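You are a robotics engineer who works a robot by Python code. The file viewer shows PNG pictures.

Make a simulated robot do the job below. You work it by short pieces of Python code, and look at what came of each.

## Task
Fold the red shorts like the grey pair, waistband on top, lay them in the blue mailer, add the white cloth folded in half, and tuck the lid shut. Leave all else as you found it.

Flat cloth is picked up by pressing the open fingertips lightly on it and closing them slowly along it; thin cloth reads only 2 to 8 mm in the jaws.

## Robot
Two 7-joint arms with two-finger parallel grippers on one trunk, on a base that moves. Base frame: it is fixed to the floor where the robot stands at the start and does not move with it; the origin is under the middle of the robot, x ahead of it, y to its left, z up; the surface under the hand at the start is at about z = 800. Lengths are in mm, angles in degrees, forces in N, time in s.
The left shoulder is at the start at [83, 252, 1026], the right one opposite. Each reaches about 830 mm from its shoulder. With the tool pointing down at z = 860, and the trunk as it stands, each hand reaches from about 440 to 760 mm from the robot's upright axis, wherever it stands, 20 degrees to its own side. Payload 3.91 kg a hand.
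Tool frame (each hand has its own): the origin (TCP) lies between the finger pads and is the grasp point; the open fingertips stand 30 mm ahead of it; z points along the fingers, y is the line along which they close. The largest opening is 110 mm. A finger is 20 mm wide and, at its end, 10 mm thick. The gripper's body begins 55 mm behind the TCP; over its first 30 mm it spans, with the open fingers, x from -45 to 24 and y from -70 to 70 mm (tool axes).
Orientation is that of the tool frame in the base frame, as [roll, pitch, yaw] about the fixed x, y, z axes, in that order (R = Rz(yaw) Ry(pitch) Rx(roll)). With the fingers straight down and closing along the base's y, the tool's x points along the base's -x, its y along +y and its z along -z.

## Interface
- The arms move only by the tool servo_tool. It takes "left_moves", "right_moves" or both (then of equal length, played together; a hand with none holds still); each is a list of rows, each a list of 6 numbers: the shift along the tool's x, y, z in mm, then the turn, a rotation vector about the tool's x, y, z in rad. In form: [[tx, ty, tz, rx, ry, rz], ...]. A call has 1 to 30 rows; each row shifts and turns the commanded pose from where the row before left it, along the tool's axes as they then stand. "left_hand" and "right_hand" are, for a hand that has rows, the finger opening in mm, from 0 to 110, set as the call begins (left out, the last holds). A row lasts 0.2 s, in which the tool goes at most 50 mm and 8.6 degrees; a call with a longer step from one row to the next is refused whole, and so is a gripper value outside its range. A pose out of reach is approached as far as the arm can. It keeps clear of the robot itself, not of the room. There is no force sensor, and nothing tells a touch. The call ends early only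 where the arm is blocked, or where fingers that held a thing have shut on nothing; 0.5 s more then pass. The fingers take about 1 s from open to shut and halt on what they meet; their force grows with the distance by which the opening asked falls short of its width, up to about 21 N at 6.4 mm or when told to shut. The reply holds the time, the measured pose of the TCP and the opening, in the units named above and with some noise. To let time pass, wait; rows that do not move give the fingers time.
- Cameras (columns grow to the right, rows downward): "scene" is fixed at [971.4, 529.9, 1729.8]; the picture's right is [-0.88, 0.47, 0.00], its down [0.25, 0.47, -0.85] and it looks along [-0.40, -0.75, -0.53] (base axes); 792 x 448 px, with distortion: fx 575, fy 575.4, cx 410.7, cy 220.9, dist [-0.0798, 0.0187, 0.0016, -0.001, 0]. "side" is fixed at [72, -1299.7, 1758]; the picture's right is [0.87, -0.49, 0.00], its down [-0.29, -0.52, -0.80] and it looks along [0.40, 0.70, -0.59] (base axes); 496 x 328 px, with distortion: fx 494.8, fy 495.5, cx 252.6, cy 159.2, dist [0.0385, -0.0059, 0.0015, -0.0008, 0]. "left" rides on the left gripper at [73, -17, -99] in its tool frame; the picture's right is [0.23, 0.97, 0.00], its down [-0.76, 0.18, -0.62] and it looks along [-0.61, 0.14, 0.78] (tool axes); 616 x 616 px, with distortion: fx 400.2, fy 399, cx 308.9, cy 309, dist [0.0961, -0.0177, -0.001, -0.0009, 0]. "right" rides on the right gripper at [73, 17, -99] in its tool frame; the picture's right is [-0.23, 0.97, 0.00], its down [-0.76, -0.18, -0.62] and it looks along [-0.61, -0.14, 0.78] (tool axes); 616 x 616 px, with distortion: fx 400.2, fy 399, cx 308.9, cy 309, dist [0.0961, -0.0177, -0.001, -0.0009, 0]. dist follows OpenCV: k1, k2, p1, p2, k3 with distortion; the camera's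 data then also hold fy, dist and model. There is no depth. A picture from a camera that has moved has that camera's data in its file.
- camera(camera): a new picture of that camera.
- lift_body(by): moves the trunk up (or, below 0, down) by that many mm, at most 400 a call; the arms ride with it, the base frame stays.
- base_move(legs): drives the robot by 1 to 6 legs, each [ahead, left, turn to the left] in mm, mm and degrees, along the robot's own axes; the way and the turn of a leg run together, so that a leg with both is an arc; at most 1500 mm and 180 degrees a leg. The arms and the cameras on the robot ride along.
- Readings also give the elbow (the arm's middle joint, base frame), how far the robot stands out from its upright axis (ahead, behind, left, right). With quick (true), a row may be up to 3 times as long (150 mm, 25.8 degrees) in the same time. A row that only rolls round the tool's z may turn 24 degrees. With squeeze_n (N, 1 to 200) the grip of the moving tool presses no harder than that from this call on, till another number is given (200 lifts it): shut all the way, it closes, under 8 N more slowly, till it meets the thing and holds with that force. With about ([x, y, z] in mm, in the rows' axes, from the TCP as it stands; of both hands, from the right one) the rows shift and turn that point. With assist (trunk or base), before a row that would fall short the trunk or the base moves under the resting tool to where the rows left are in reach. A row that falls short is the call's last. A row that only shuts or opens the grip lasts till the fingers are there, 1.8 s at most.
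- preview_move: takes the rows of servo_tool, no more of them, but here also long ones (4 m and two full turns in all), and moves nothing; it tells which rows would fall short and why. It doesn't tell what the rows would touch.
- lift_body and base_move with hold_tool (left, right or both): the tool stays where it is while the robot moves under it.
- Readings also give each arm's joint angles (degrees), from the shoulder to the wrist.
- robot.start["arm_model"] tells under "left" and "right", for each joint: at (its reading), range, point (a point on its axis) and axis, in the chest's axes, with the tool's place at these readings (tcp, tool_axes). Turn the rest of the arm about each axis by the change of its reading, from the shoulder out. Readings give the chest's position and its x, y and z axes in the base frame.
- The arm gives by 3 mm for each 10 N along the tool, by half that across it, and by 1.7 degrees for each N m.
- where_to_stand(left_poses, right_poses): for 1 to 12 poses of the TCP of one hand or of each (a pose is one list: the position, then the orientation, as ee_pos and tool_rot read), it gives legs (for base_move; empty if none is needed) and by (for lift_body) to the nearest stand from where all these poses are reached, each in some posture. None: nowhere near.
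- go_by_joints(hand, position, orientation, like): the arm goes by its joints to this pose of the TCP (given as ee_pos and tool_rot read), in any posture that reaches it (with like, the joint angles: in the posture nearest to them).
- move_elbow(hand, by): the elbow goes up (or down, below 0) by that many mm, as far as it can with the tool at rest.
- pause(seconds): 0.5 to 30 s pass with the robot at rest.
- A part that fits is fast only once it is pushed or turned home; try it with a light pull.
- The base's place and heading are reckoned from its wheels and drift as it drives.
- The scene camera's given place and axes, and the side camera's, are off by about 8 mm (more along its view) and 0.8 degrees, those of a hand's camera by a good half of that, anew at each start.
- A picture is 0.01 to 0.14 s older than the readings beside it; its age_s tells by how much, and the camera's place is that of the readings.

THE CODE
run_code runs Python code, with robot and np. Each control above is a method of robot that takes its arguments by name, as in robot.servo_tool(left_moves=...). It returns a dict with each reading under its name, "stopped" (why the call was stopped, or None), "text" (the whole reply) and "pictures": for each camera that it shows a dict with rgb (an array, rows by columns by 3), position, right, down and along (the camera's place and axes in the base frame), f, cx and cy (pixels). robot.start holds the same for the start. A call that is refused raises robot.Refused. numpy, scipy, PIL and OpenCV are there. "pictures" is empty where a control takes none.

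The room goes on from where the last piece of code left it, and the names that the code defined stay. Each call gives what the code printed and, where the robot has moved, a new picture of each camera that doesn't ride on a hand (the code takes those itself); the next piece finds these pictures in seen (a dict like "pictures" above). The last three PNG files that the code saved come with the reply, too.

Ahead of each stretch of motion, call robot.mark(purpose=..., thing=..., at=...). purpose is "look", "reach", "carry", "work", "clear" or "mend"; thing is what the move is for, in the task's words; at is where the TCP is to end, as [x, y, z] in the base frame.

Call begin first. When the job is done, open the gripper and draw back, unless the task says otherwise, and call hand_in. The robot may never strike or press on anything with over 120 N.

Request:
begin()

```text
The code runs in /workdir/runs/start0.
clock: 0.0
left_ee_pos: [361.0, -64.2, 1036.5]
left_tool_rot: [179.8, 0.0, 180.0]
left_finger_gap: 110.0
left_joint angles: [133.5, -2.8, -63.0, 97.7, -76.2, 114.8, -74.3]
left_elbow: [408.1, 209.0, 1092.0]
right_ee_pos: [330.8, -465.7, 933.3]
right_tool_rot: [-179.8, 0.2, 179.5]
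right_finger_gap: 110.0
right_joint angles: [-52.4, 81.3, 106.4, 126.9, 101.4, -105.8, 30.2]
right_elbow: [60.0, -584.9, 1033.1]
trunk travel left (down, up): [-286.0, 228.0]
robot x, y, heading: [-1.5, -3.1, -0.4]
stands out: [470.0, 320.0, 310.0, 650.0]
chest position: [66.3, 0.2, 1037.4]
chest axes: [[0.8259, 0.0, -0.5639], [0.0, 1.0, 0.0], [0.5639, 0.0, 0.8259]]
at 0 s; pictures: scene, side
```

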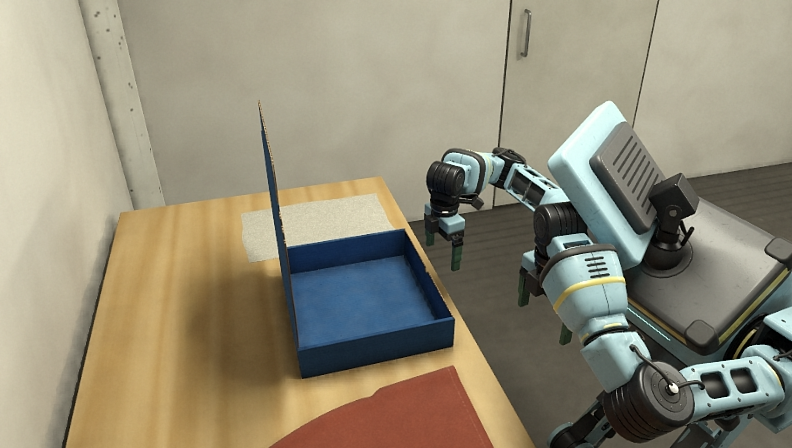

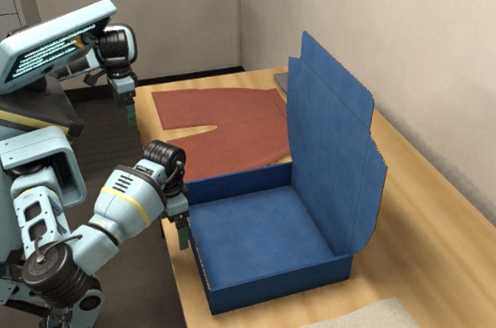

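```python
from PIL import Image
import cv2, json
print(robot.start.keys())
for k,v in robot.start.items():
    if k not in ('pictures','text'): print(k, v)
P0={}
for c in ['scene','side','left','right']:
    r=robot.camera(camera=c)
    p=r['pictures'][c]; P0[c]=p
    print(c,{k:v for k,v in p.items() if k!='rgb'})
def save(p,name,s=1,crop=None):
    a=p['rgb'] if isinstance(p,dict) else p
    im=Image.fromarray(np.asarray(a).astype(np.uint8))
    if crop: im=im.crop(crop)
    if s!=1: im=im.resize((int(im.width*s),int(im.height*s)),Image.LANCZOS)
    im.save(name)
save(P0['left'],'l.png',1.5);save(P0['right'],'r.png',1.5);save(P0['side'],'side.png',3)
```

```text
dict_keys(['stopped', 'text', 'clock', 'left_ee_pos', 'left_tool_rot', 'left_finger_gap', 'left_joint angles', 'left_elbow', 'right_ee_pos', 'right_tool_rot', 'right_finger_gap', 'right_joint angles', 'right_elbow', 'trunk travel left (down, up)', 'robot x, y, heading', 'stands out', 'chest position', 'chest axes', 'pictures', 'arm_model'])
stopped None
clock 0.0
left_ee_pos [361.0, -64.2, 1036.5]
left_tool_rot [179.8, 0.0, 180.0]
left_finger_gap 110.0
left_joint angles [133.5, -2.8, -63.0, 97.7, -76.2, 114.8, -74.3]
left_elbow [408.1, 209.0, 1092.0]
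right_ee_pos [330.8, -465.7, 933.3]
right_tool_rot [-179.8, 0.2, 179.5]
right_finger_gap 110.0
right_joint angles [-52.4, 81.3, 106.4, 126.9, 101.4, -105.8, 30.2]
right_elbow [60.0, -584.9, 1033.1]
trunk travel left (down, up) [-286.0, 228.0]
robot x, y, heading [-1.5, -3.1, -0.4]
stands out [470.0, 320.0, 310.0, 650.0]
chest position [66.3, 0.2, 1037.4]
chest axes [[0.8259, 0.0, -0.5639], [0.0, 1.0, 0.0], [0.5639, 0.0, 0.8259]]
arm_model {'left': {'at': [133.48, -2.82, -63.0, 97.66, -76.19, 114.83, -74.29], 'range': [[-66.0, 170.0], [-23.0, 147.0], [-147.0, 147.0], [2.0, 144.0], [-164.0, 164.0], [-115.0, 115.0], [-172.0, 172.0]], 'point': [[20.0, 182.0, 0.0], [20.0, 252.0, 0.0], [92.4, 247.1, 68.6], [250.9, 208.9, 237.7], [228.0, 117.8, 279.5], [136.6, -65.0, 322.3], [167.6, -64.8, 276.9]], 'axis': [[0.0, -1.0, 0.0], [-0.6881, 0.0, 0.7257], [-0.7248, 0.0492, -0.6872], [0.5968, -0.4535, -0.6619], [0.4377, 0.8754, -0.205], [0.7955, -0.2708, 0.5421], [-0.5641, -0.0042, 0.8257]], 'slides': [False, False, False, False, False, False, False], 'tcp': [243.8, -64.2, 165.4], 'tool_axes': [[-0.8257, 0.0001, -0.5641], [-0.0023, 1.0, 0.0035], [0.5641, 0.0042, -0.8257]]}, 'right': {'at': [-52.45, 81.27, 106.45, 126.92, 101.42, -105.77, 30.17], 'range': [[-66.0, 170.0], [-23.0, 147.0], [-147.0, 147.0], [2.0, 144.0], [-164.0, 164.0], [-115.0, 115.0], [-172.0, 172.0]], 'point': [[20.0, -182.0, 0.0], [20.0, -252.0, 0.0], [8.0, -350.7, -9.2], [-2.7, -585.3, -6.7], [57.5, -564.7, 74.0], [169.3, -465.0, 219.6], [200.5, -465.2, 174.3]], 'axis': [[0.0, -1.0, 0.0], [-0.6095, 0.0, 0.7928], [-0.1203, -0.9884, -0.0925], [-0.8064, 0.043, 0.5898], [0.5351, 0.4774, 0.697], [0.4063, -0.8688, 0.2831], [0.5673, -0.003, -0.8235]], 'slides': [False, False, False, False, False, False, False], 'tcp': [277.1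, -465.6, 63.2], 'tool_axes': [[-0.8234, 0.0086, -0.5673], [0.0088, 1.0, 0.0024], [0.5673, -0.003, -0.8235]]}}
scene {'position': array([ 971.4,  529.9, 1729.8]), 'right': array([-0.8846,  0.4664,  0.    ]), 'down': array([ 0.2478,  0.47  , -0.8472]), 'along': array([-0.3951, -0.7494, -0.5313]), 'f': 575.0, 'cx': 410.7, 'cy': 220.9, 'fy': 575.4, 'dist': array([-0.0798,  0.0187,  0.0016, -0.001 ,  0.    ]), 'model': 'radial', 'age_s': 0.02}
side {'position': array([   72. , -1299.7,  1758. ]), 'right': array([ 0.8706, -0.4919,  0.    ]), 'down': array([-0.2925, -0.5177, -0.804 ]), 'along': array([ 0.3955,  0.7   , -0.5947]), 'f': 494.8, 'cx': 252.6, 'cy': 159.2, 'fy': 495.5, 'dist': array([ 0.0385, -0.0059,  0.0015, -0.0008,  0.    ]), 'model': 'radial', 'age_s': 0.045}
left {'position': array([ 286.9,  -83.1, 1135.3]), 'right': array([-0.2283,  0.9736,  0.0054]), 'down': array([0.7619, 0.1752, 0.6236]), 'along': array([ 0.6062,  0.1466, -0.7818]), 'f': 400.2, 'cx': 308.9, 'cy': 309.0, 'fy': 399.0, 'dist': array([ 0.0961, -0.0177, -0.001 , -0.0009,  0.    ]), 'model': 'radial', 'age_s': 0.032}
right {'position': array([ 256.5, -449.1, 1031.6]), 'right': array([ 0.2345,  0.9721, -0.001 ]), 'down': array([ 0.7581, -0.1822,  0.6261]), 'along': array([ 0.6085, -0.1475, -0.7797]), 'f': 400.2, 'cx': 308.9, 'cy': 309.0, 'fy': 399.0, 'dist': array([ 0.0961, -0.0177, -0.001 , -0.0009,  0.    ]), 'model': 'radial', 'age_s': 0.029}
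at 0 s; pictures: l.png, r.png, side.png
```

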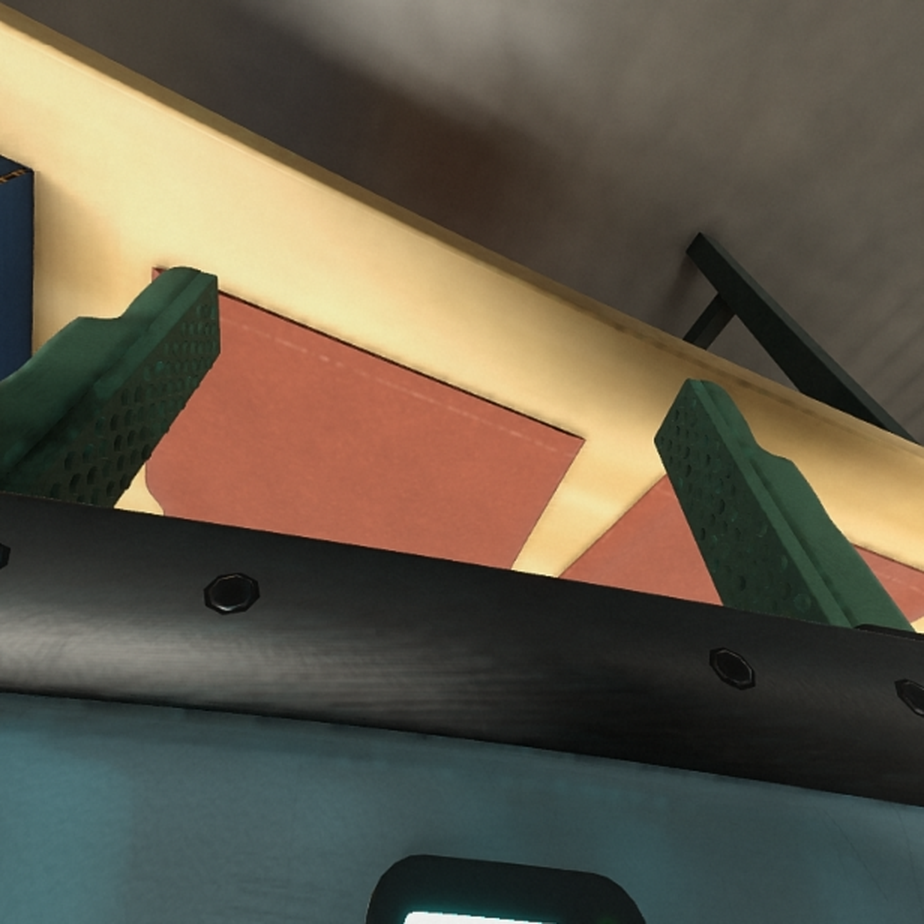

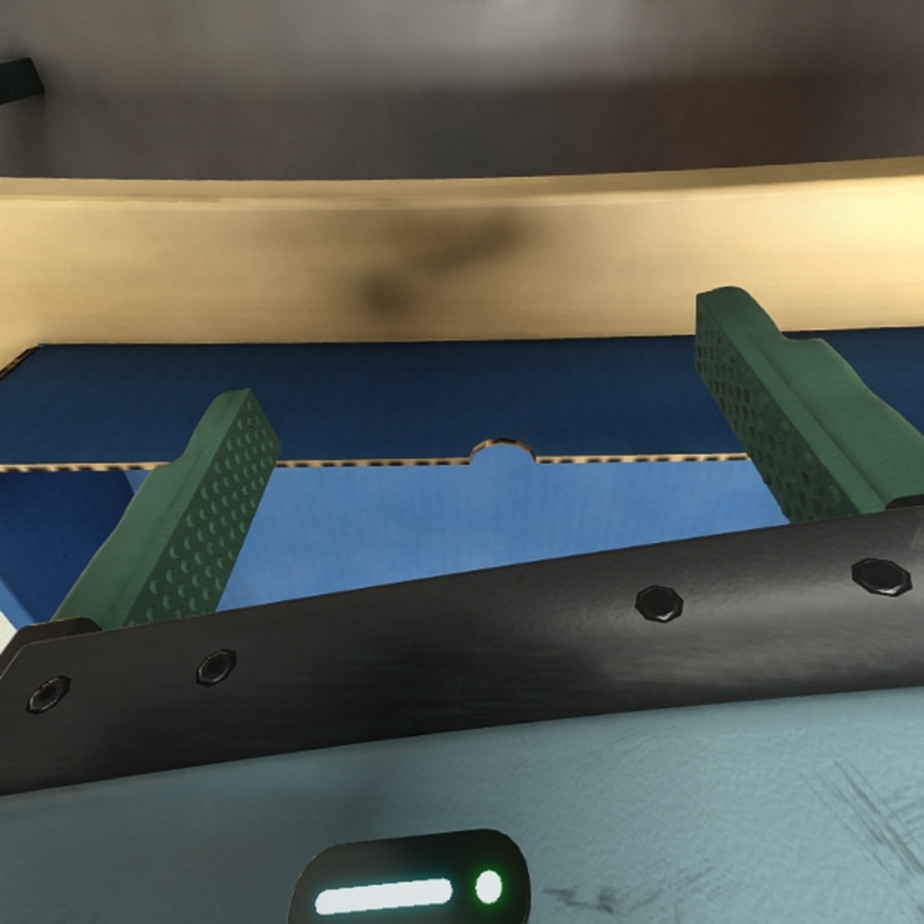

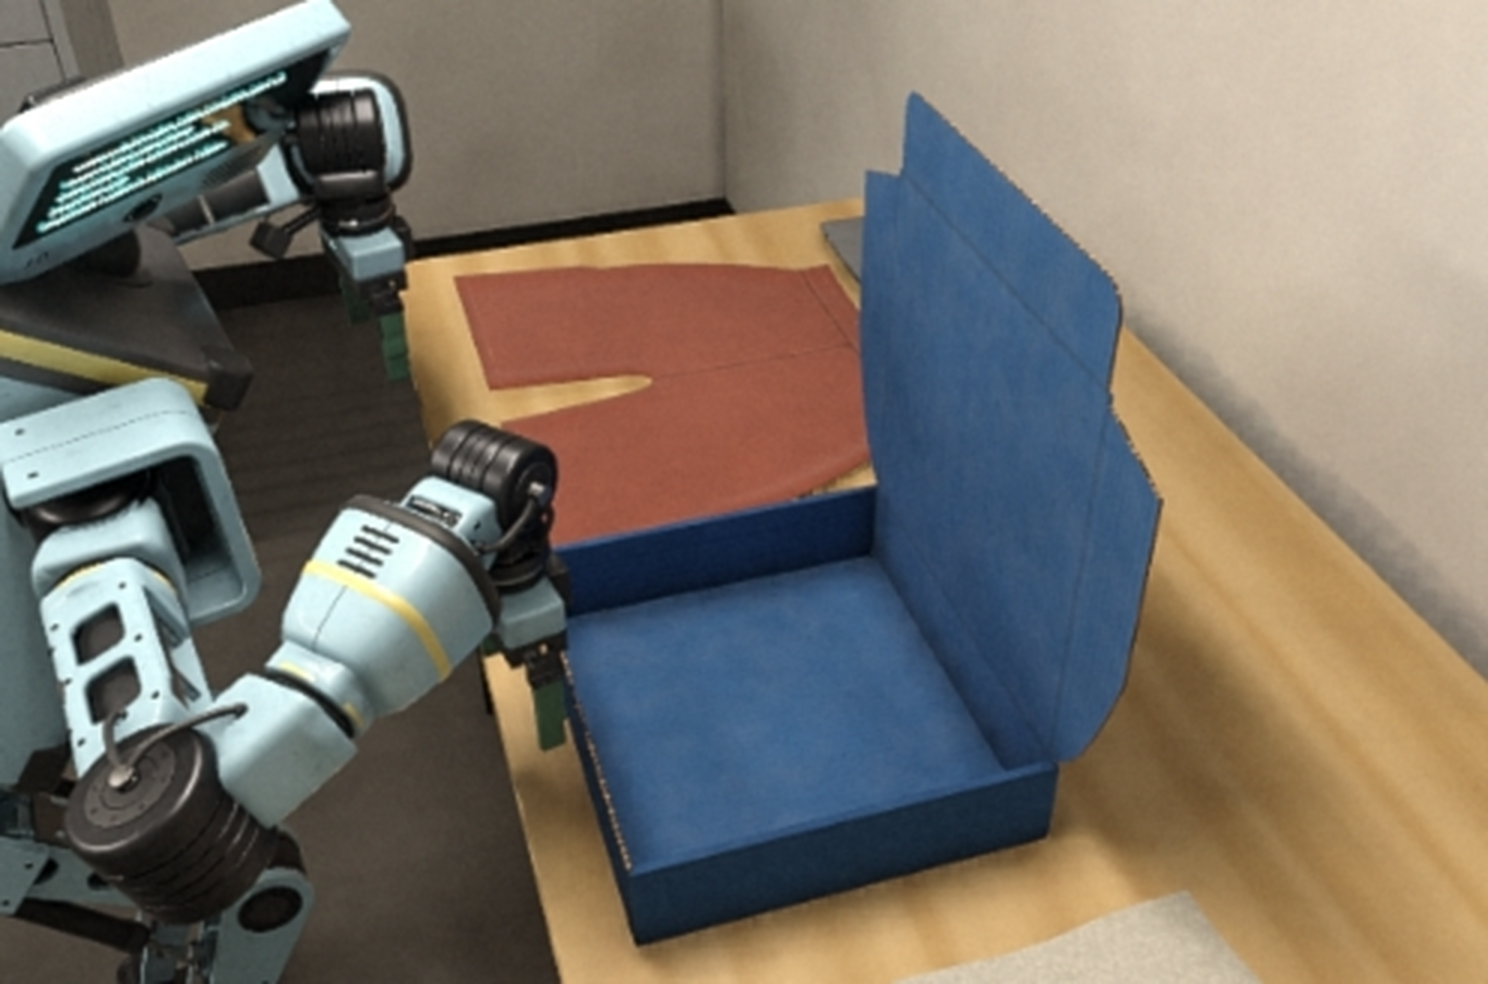

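```python
save(P0['scene'],'scene.png',3,(0,60,560,448))
def K(p): return np.array([[p['f'],0,p['cx']],[0,p['fy'],p['cy']],[0,0,1.]])
def Rc(p):
    R=np.array([p['right'],p['down'],p['along']],float)
    u,s,vt=np.linalg.svd(R); return u@vt
def ray(p,uv):
    n=cv2.undistortPoints(np.array([[uv]],float),K(p),np.array(p['dist'],float))[0,0]
    d=Rc(p).T@np.array([n[0],n[1],1.]); return d/np.linalg.norm(d)
def onz(p,uv,z=800):
    d=ray(p,uv); o=np.array(p['position'],float); return o+d*(z-o[2])/d[2]
def proj(p,X):
    X=np.atleast_2d(np.array(X,float)); R=Rc(p)
    Xc=(X-np.array(p['position']))@R.T
    uv,_=cv2.projectPoints(Xc,np.zeros(3),np.zeros(3),K(p),np.array(p['dist'],float))
    return uv[:,0,:]
def tri(*obs):
    A=np.zeros((3,3));b=np.zeros(3)
    for p,uv in obs:
        d=ray(p,uv);o=np.array(p['position'],float);M=np.eye(3)-np.outer(d,d);A+=M;b+=M@o
    X=np.linalg.solve(A,b)
    res=[np.linalg.norm(np.cross(X-np.array(p['position']),ray(p,uv))) for p,uv in obs]
    return X.round(1),np.round(res,1)
def ortho(p,x0,x1,y0,y1,z=800,s=1.0,grid=50,name=None):
    # top view: image up = +x, image right = -y
    W=int((y1-y0)*s);H=int((x1-x0)*s)
    yy=y1-(np.arange(W)+.5)/s; xx=x1-(np.arange(H)+.5)/s
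    Y,X=np.meshgrid(yy,xx)
    P=np.stack([X.ravel(),Y.ravel(),np.full(X.size,z)],1)
    Xc=(P-np.array(p['position']))@Rc(p).T
    a=Xc[:,0]/Xc[:,2];b=Xc[:,1]/Xc[:,2];r2=a*a+b*b
    k1,k2,p1,p2,k3=p['dist']
    f=1+k1*r2+k2*r2*r2
    u=p['f']*(a*f+2*p1*a*b+p2*(r2+2*a*a))+p['cx'];v=p['fy']*(b*f+p1*(r2+2*b*b)+2*p2*a*b)+p['cy']
    bad=(Xc[:,2]<=0)|(r2>2.0);u[bad]=-10;v[bad]=-10
    im=cv2.remap(np.ascontiguousarray(p['rgb']).astype(np.uint8),u.reshape(H,W).astype(np.float32),v.reshape(H,W).astype(np.float32),cv2.INTER_CUBIC)
    if grid:
        ov=im.copy()
        for x in np.arange(np.ceil(x0/grid)*grid,x1,grid):
            r=int((x1-x)*s);cv2.line(ov,(0,r),(W,r),(0,255,255),1)
        for y in np.arange(np.ceil(y0/grid)*grid,y1,grid):
            c=int((y1-y)*s);cv2.line(ov,(c,0),(c,H),(0,255,255),1)
        im=cv2.addWeighted(ov,.3,im,.7,0)
        for x in np.arange(np.ceil(x0/grid)*grid,x1,grid):
            r=int((x1-x)*s);cv2.putText(im,str(int(x)),(2,r-2),0,.4,(255,255,255),1)
        for y in np.arange(np.ceil(y0/grid)*grid,y1,grid):
            c=int((y1-y)*s);cv2.putText(im,str(int(y)),(c+2,12),0,.4,(255,255,255),1)
    if name: Image.fromarray(im).save(name)
    return im
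ortho(P0['scene'],250,1150,-1200,600,s=0.9,grid=100,name='o1.png');
ortho(P0['side'],250,1150,-1200,600,s=0.9,grid=100,name='o2.png');
```

```text
at 0 s; pictures: scene.png, o1.png, o2.png
```

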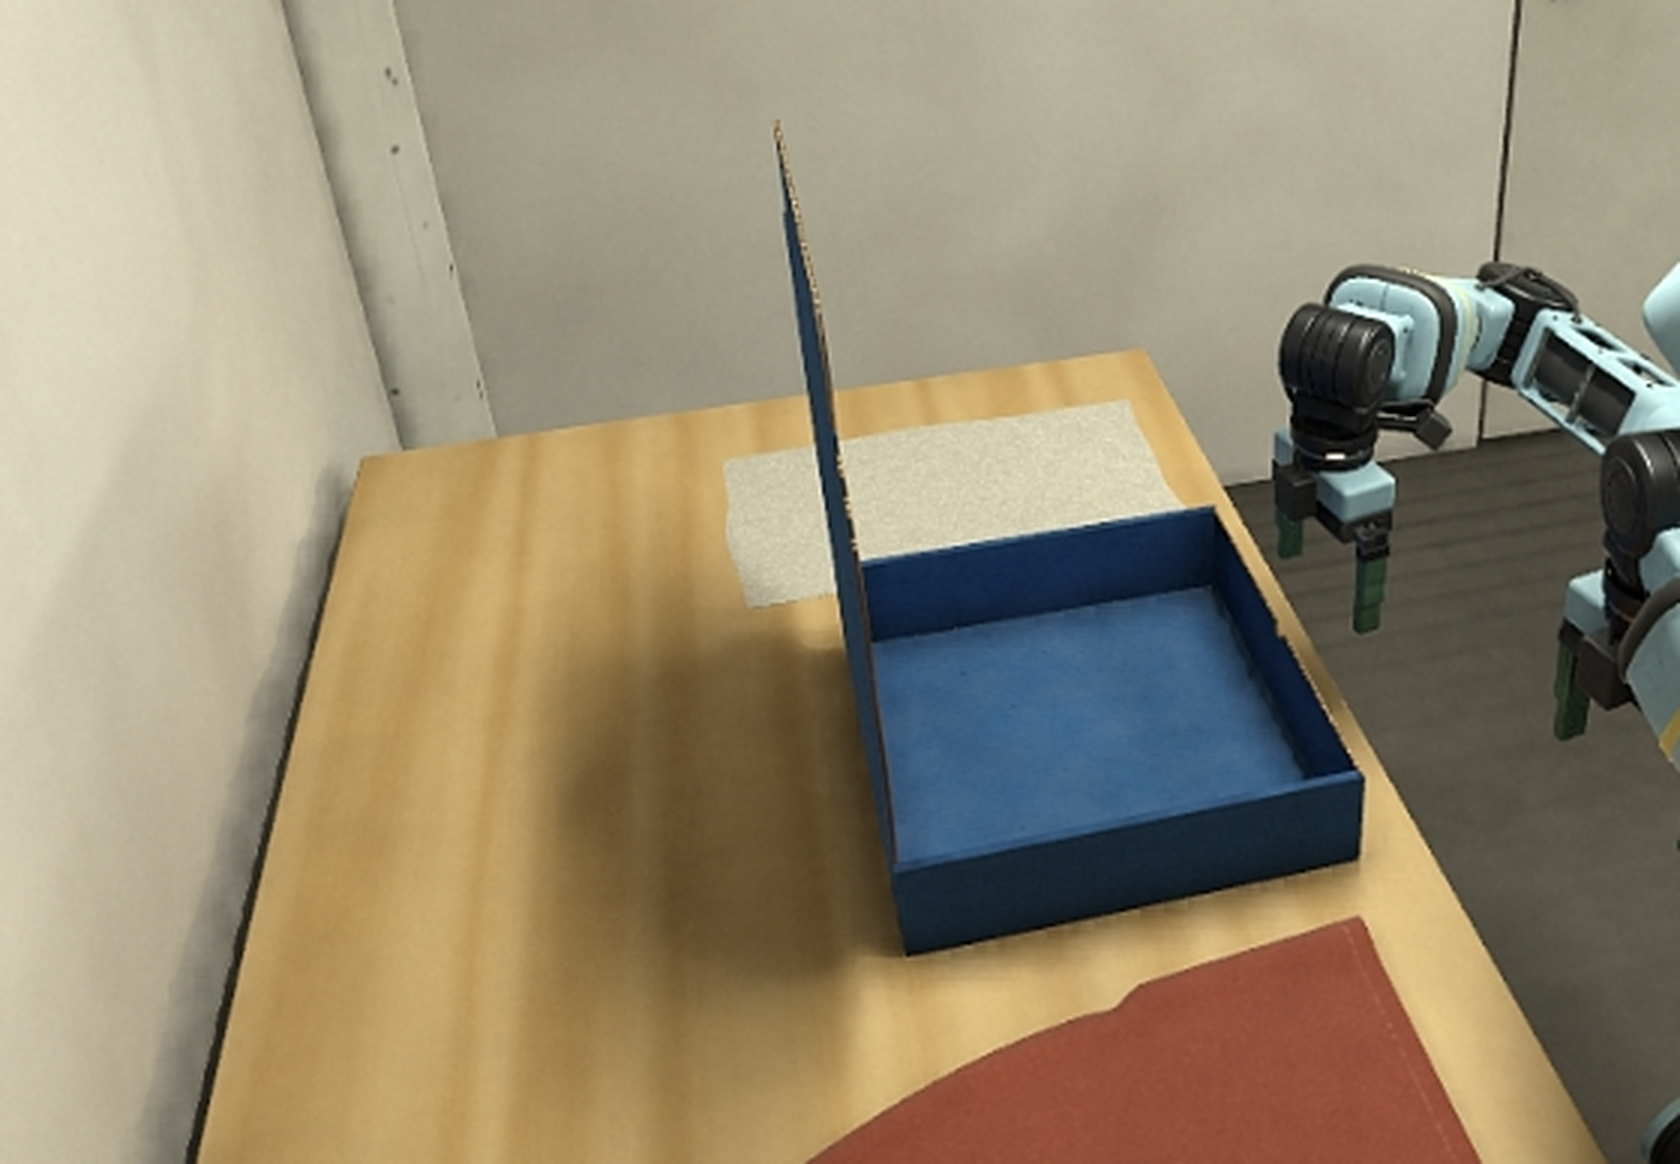

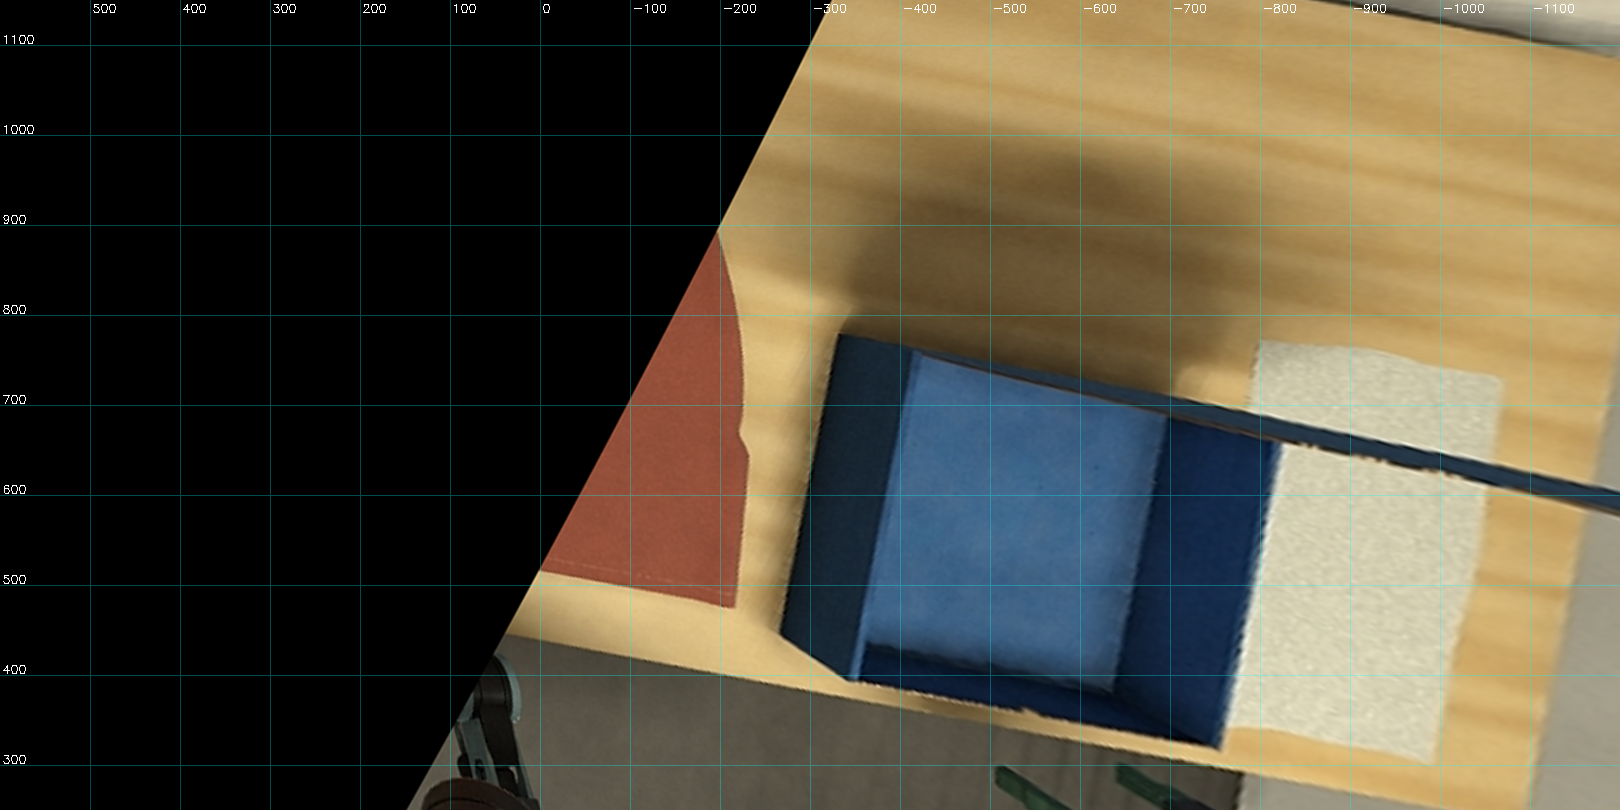

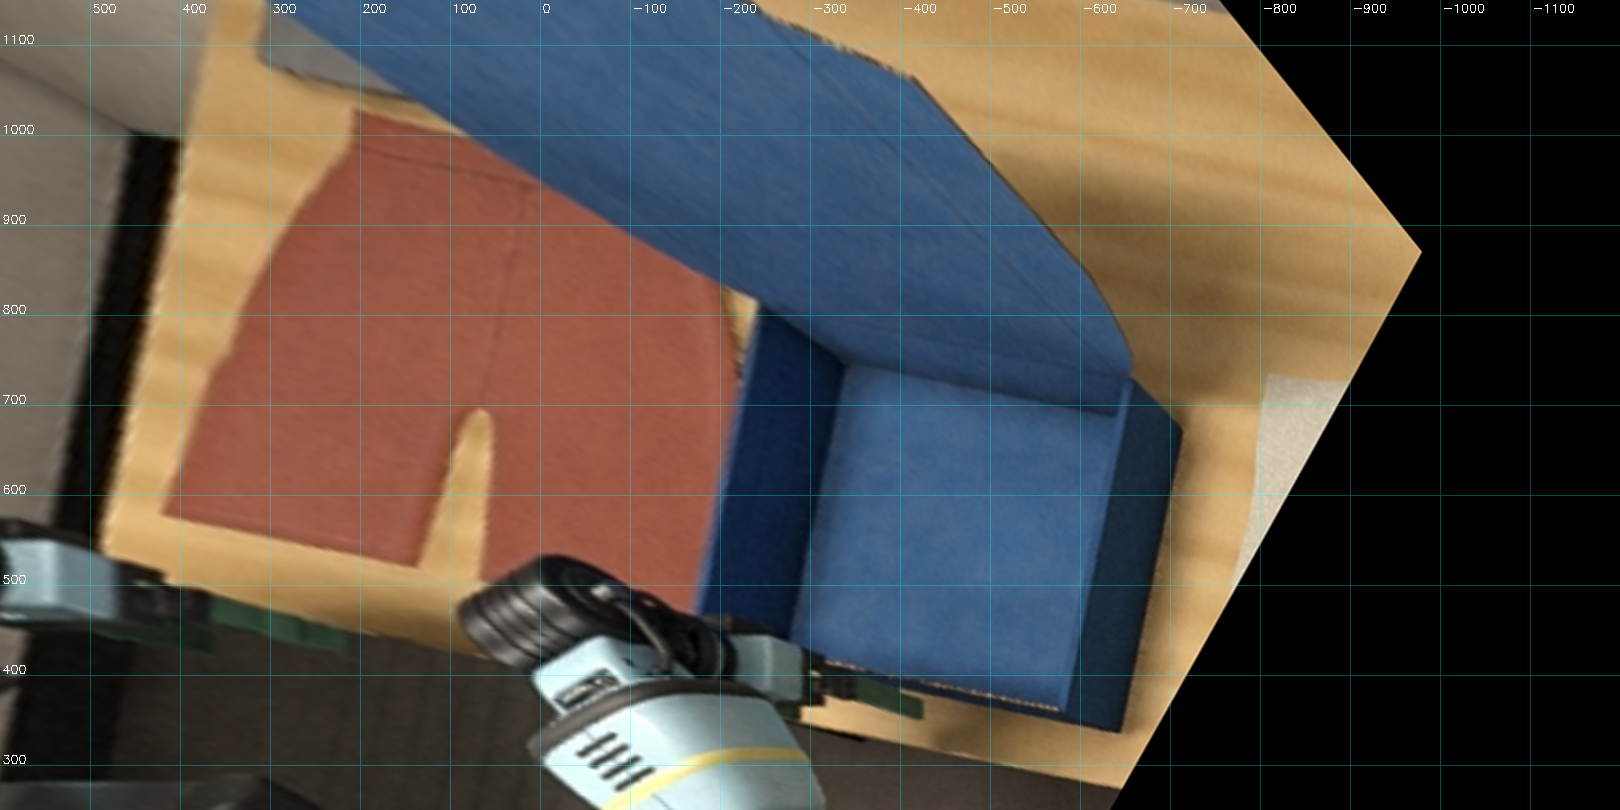

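```python
from scipy.spatial.transform import Rotation as Rot
def zoom(p,box,s,name=None,pts=None,step=10):
    a=p['rgb'] if isinstance(p,dict) else p
    x0,y0,x1,y1=box
    im=cv2.resize(np.ascontiguousarray(a[y0:y1,x0:x1]).astype(np.uint8),None,fx=s,fy=s,interpolation=cv2.INTER_CUBIC)
    for x in range(int(np.ceil(x0/step))*step,x1,step):
        c=int((x-x0+.5)*s);cv2.line(im,(c,0),(c,6),(255,255,0),1)
        if x%(step*2)==0: cv2.putText(im,str(x),(c-10,18),0,.35,(255,255,0),1)
    for y in range(int(np.ceil(y0/step))*step,y1,step):
        r=int((y-y0+.5)*s);cv2.line(im,(0,r),(6,r),(255,255,0),1)
        if y%(step*2)==0: cv2.putText(im,str(y),(8,r+4),0,.35,(255,255,0),1)
    if pts is not None:
        for u,v in pts:
            cv2.circle(im,(int((u-x0+.5)*s),int((v-y0+.5)*s)),3,(255,0,255),-1)
    if name: Image.fromarray(im).save(name)
    return im
def RM(rpy): return Rot.from_euler('xyz',rpy,degrees=True).as_matrix()
def tips(pos,rpy,gap):
    R=RM(rpy);o=[]
    for s in(-1,1):
        for x in(-10,10):
            for t in (0,10):
                o.append(np.array(pos)+R@np.array([x,s*(gap/2+t),30]))
    return np.array(o)
S=robot.start
T=np.vstack([tips(S['left_ee_pos'],S['left_tool_rot'],110),tips(S['right_ee_pos'],S['right_tool_rot'],110)])
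zoom(P0['scene'],(400,200,620,400),5,'a.png',proj(P0['scene'],T))
zoom(P0['side'],(90,60,250,280),5,'b.png',proj(P0['side'],T))
zoom(P0['scene'],(500,250,792,448),4,'c.png')
sc=P0['scene'];sd=P0['side']
def s3(u,v): return ((u+.5)/3-.5,(v+.5)/3-.5+60)
def d3(u,v): return ((u+.5)/3-.5,(v+.5)/3-.5)
print('front right top',tri((sc,s3(1213,507)),(sd,d3(632,872))))
print('back left top',tri((sc,s3(895,868)),(sd,d3(876,486))))
print('back right top',tri((sc,s3(860,562)),(sd,d3(1056,762))))
print('lid tip right',tri((sc,s3(777,122)),(sd,d3(1115,285))))
for uv in [(570,440),(590,400),(555,430)]:
    d=ray(sc,uv);o=sc['position']
    print(uv,[(o+d*(y-o[1])/d[1]).round() for y in (100,0,-100)])
```

```text
front right top (array([ 354.5, -644. ,  874.2]), array([16.6, 16.6]))
back left top (array([ 765.7, -332.8,  877.2]), array([12.2, 12.2]))
back right top (array([ 681.4, -707.3,  877.4]), array([3.8, 3.8]))
lid tip right (array([ 701.6, -673.7, 1288.2]), array([9.6, 9.6]))
(570, 440) [array([431., 100., 883.]), array([305.,   0., 686.]), array([ 179., -100.,  489.])]
(590, 400) [array([405., 100., 972.]), array([274.,   0., 796.]), array([ 142., -100.,  620.])]
(555, 430) [array([474., 100., 937.]), array([358.,   0., 753.]), array([ 242., -100.,  568.])]
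at 0 s; pictures: a.png, b.png, c.png
```

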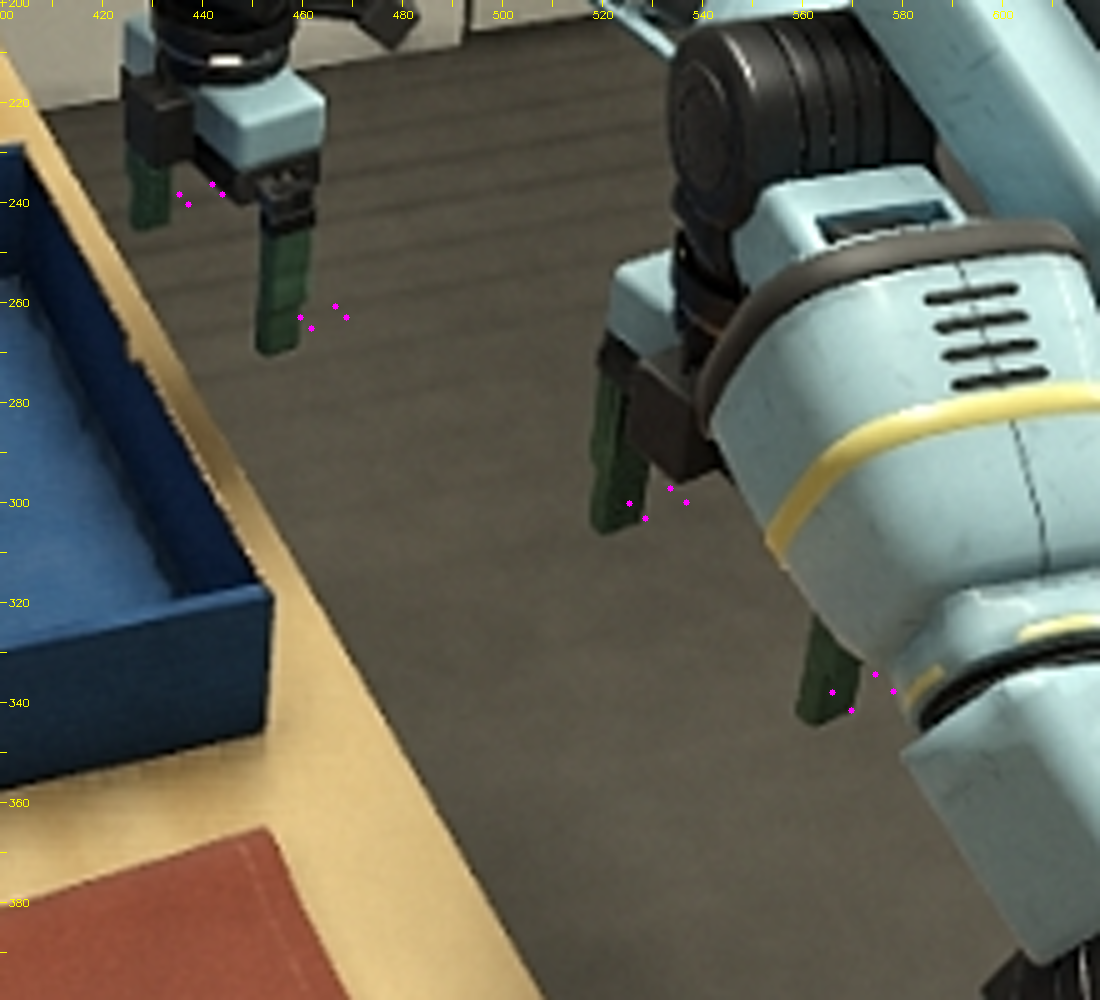

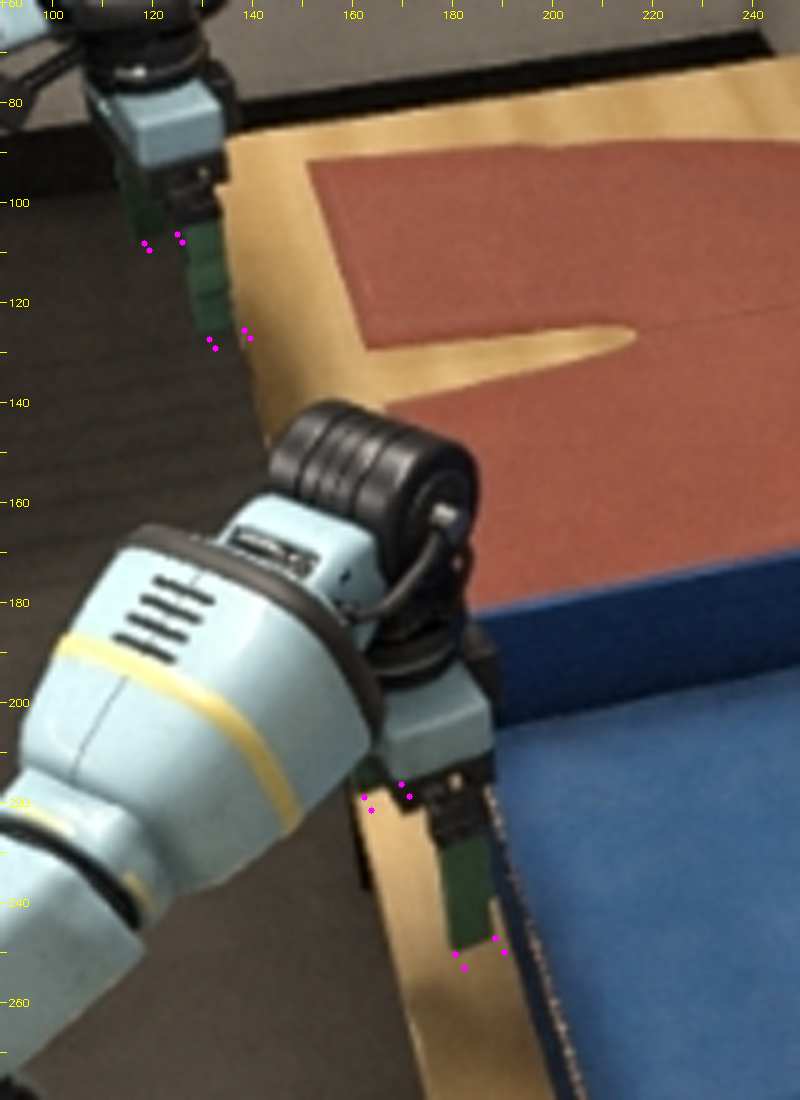

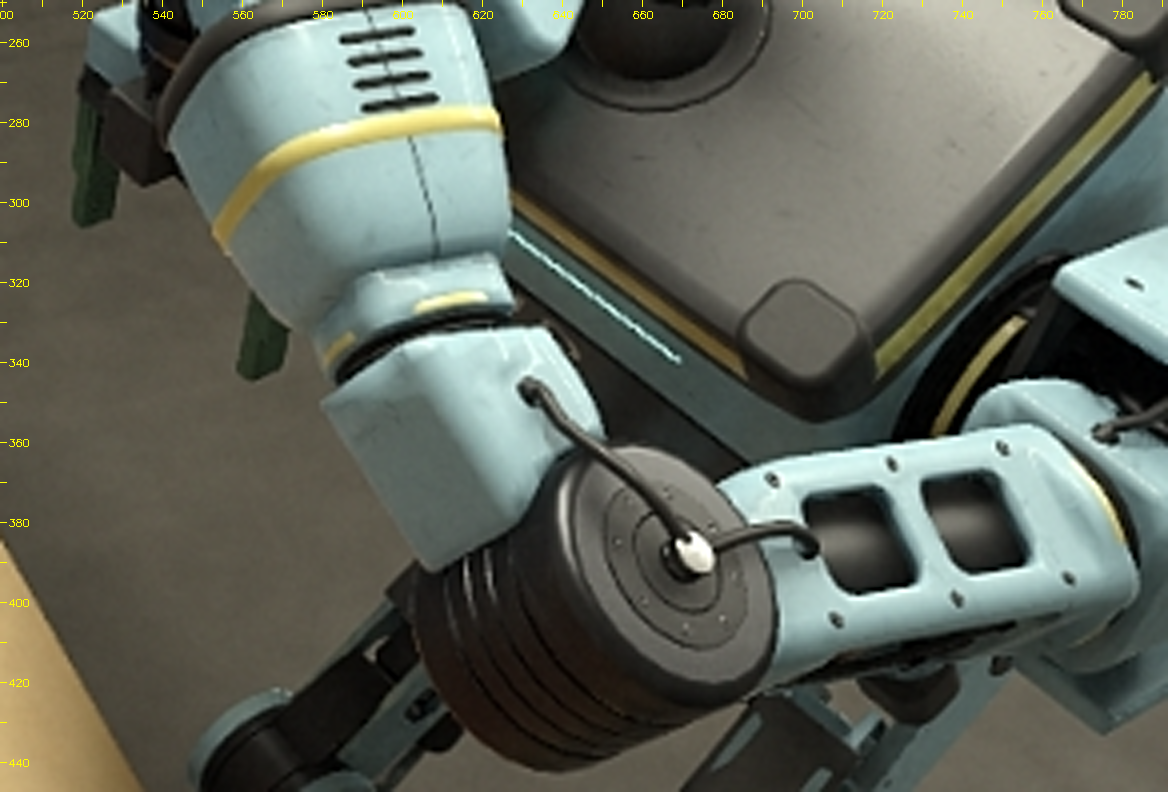

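```python
def downR(yaw,tilt=0,roll=0):
    # fingers down, camera on the robot's side; yaw = heading of 'forward'; tilt>0: fingers lean forward
    R0=np.array([[-1,0,0],[0,1,0],[0,0,-1.]])
    return Rot.from_euler('z',yaw,degrees=True).as_matrix()@Rot.from_euler('y',-tilt,degrees=True).as_matrix()@Rot.from_euler('x',roll,degrees=True).as_matrix()@R0
def pose(p,R): return [float(x) for x in p]+[float(x) for x in Rot.from_matrix(R).as_euler('xyz',degrees=True)]
for tilt in (0,20,40):
    r=robot.where_to_stand(left_poses=[pose([1010,190,830],downR(-10,tilt)),pose([950,-150,830],downR(-10,tilt))])
    print(tilt,r['text'])
r=robot.where_to_stand(left_poses=[pose([1010,190,830],downR(-10,0))],right_poses=[pose([950,-150,830],downR(-10,0))]);print(r)
zoom(P0['side'],(0,120,200,328),5,'a.png')
zoom(P0['side'],(240,40,340,140),9,'b.png')
```

```text
0 legs: [[300.0, 0.0, 0.0], [0.0, 0.0, -30.0]]
by: 0.0
20 legs: [[300.0, -150.0, 0.0], [0.0, 0.0, -15.0]]
by: 0.0
40 legs: [[225.0, -75.0, 0.0], [0.0, 0.0, -15.0]]
by: -100.0
{'stopped': None, 'text': 'legs: [[375.0, 75.0, 0.0]]\nby: 100.0', 'legs': [[375.0, 75.0, 0.0]], 'by': 100.0, 'pictures': {}}
at 0 s; pictures: scene, side, a.png, b.png
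```

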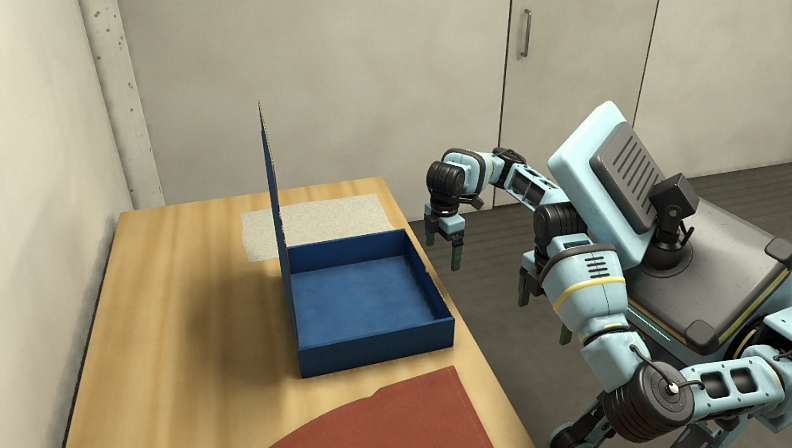

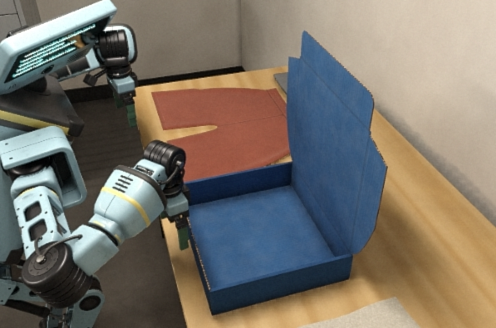

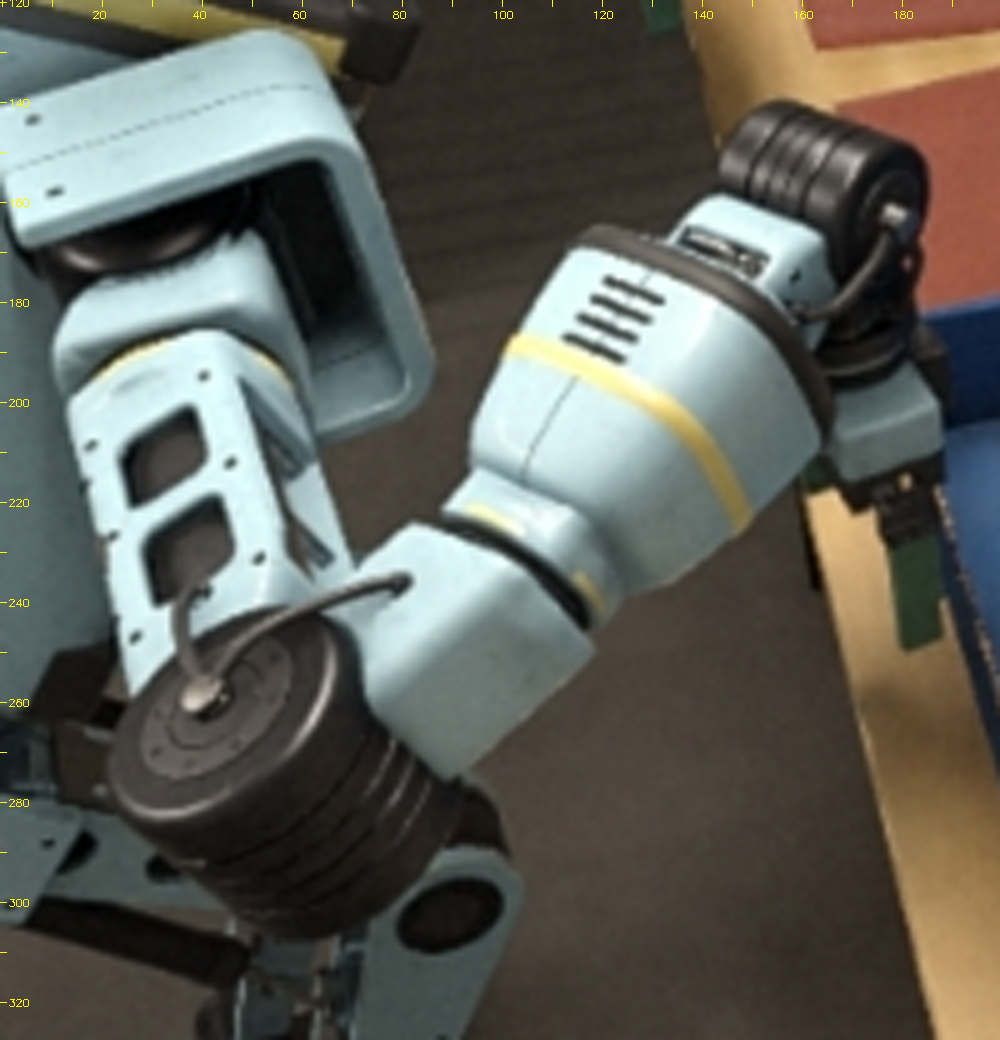

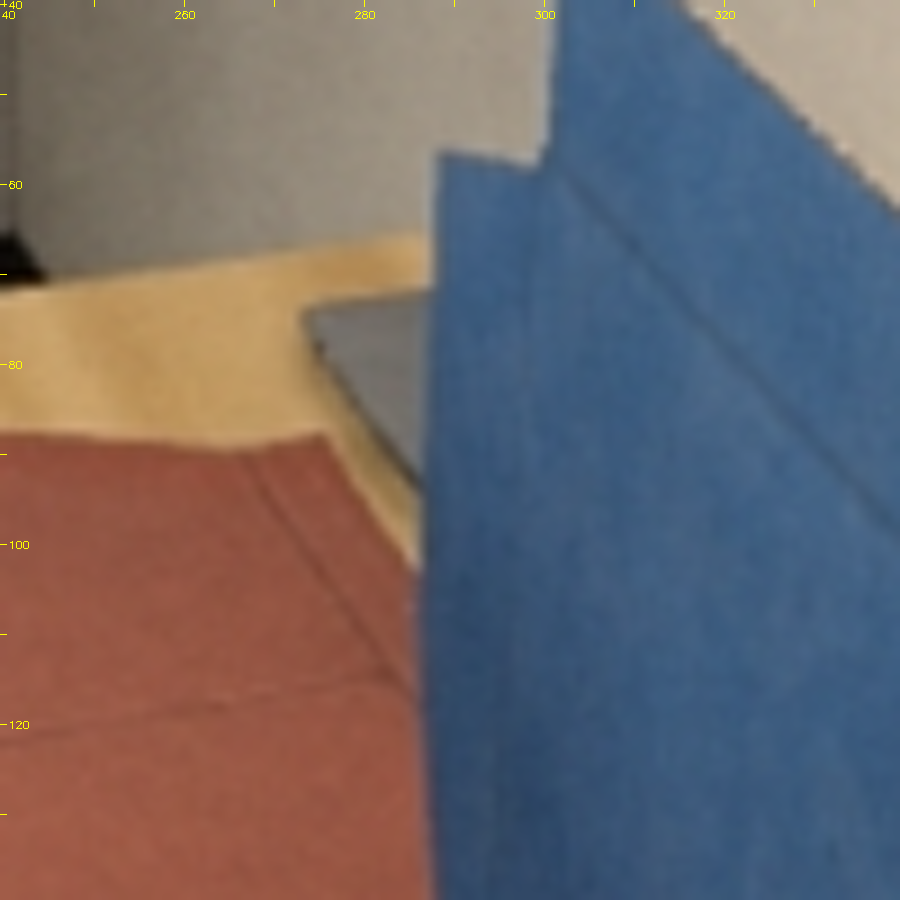

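```python
print('knee',tri((sc,(575+8,445-4)),(sd,(90+2,290+2))))
for uv in [(89.5,302),(104,296),(95,275)]:
    d=ray(sd,uv);o=sd['position']
    print(uv,[(o+d*(y-o[1])/d[1]).round() for y in (-100,-60,0,60)])
AM=S['arm_model']
def fk(h,q,allpts=False):
    m=AM[h];R=np.eye(3);t=np.zeros(3);pts=[];axs=[]
    for i in range(7):
        a=np.array(m['axis'][i]);a=a/np.linalg.norm(a);p=np.array(m['point'][i])
        pts.append(R@p+t);axs.append(R@a)
        Ri=Rot.from_rotvec(a*np.radians(q[i]-m['at'][i])).as_matrix()
        t=t+R@(p-Ri@p);R=R@Ri
    P=R@np.array(m['tcp'])+t;RT=R@np.array(m['tool_axes']).T
    return (P,RT,np.array(pts),np.array(axs)) if allpts else (P,RT)
for h in('left','right'):
    q=S[h+'_joint angles'];P,RT,pts,axs=fk(h,q,True)
    C=np.array(S['chest axes']).T;c=np.array(S['chest position'])
    print(h,C@P+c,(C@RT).round(2));print((pts@C.T+c).round())
    P,RT,pts,axs=fk(h,np.zeros(7),True);print(P.round(),RT.round(2),pts.round(),axs.round(2))
```

```text
knee (array([ 125.4, -111.3,  433.5]), array([9.8, 9.8]))
(89.5, 302) [array([ 118., -100.,  371.]), array([120., -60., 325.]), array([122.,   0., 255.]), array([124.,  60., 186.])]
(104, 296) [array([ 167., -100.,  371.]), array([170., -60., 325.]), array([175.,   0., 256.]), array([180.,  60., 186.])]
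(95, 275) [array([ 157., -100.,  484.]), array([160., -60., 441.]), array([165.,   0., 378.]), array([169.,  60., 314.])]
left [ 360.88006268  -63.97410309 1036.60164321] [[-1.  0.  0.]
 [ 0.  1.  0.]
 [-0.  0. -1.]]
[[  83.  182. 1026.]
 [  83.  252. 1026.]
 [ 181.  247. 1042.]
 [ 408.  209. 1092.]
 [ 412.  118. 1140.]
 [ 361.  -65. 1227.]
 [ 361.  -65. 1172.]]
[  20.  252. -830.] [[-1. -0. -0.]
 [-0.  1. -0.]
 [ 0. -0. -1.]] [[  20.  182.    0.]
 [  20.  252.    0.]
 [  20.  252. -100.]
 [  50.  252. -333.]
 [  20.  252. -431.]
 [  20.  252. -640.]
 [  20.  252. -695.]] [[ 0. -1.  0.]
 [ 1.  0. -0.]
 [ 0.  0.  1.]
 [ 0. -1. -0.]
 [ 0.  0.  1.]
 [ 0. -1.  0.]
 [ 0.  0.  1.]]
right [ 330.89560106 -465.44098503  933.33896809] [[-1.    0.01  0.  ]
 [ 0.01  1.   -0.  ]
 [-0.   -0.   -1.  ]]
[[  83. -182. 1026.]
 [  83. -252. 1026.]
 [  68. -351. 1025.]
 [  60. -585. 1033.]
 [ 156. -565. 1066.]
 [ 330. -465. 1123.]
 [ 330. -465. 1068.]]
[  20. -252. -830.] [[-1.  0. -0.]
 [ 0.  1. -0.]
 [-0. -0. -1.]] [[  20. -182.    0.]
 [  20. -252.    0.]
 [  20. -252. -100.]
 [  50. -252. -333.]
 [  20. -252. -431.]
 [  20. -252. -640.]
 [  20. -252. -695.]] [[ 0. -1.  0.]
 [-1.  0. -0.]
 [ 0. -0. -1.]
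 [ 0. -1.  0.]
 [ 0. -0. -1.]
 [ 0. -1.  0.]
 [-0. -0. -1.]]
at 0 s; pictures: none, as the robot has not moved
```

```python
zoom(sc,(270,210,480,400),6,'a.png')
zoom(sd,(160,140,390,328),6,'b.png')
a=np.hstack([zoom(P0['left'],(0,90,140,230),5),zoom(P0['left'],(340,240,480,380),5)])
b=np.hstack([zoom(P0['right'],(0,200,140,340),5),zoom(P0['right'],(270,240,410,380),5)])
Image.fromarray(np.vstack([a,b])).save('c.png')
```

```text
at 0 s; pictures: a.png, b.png, c.png
```

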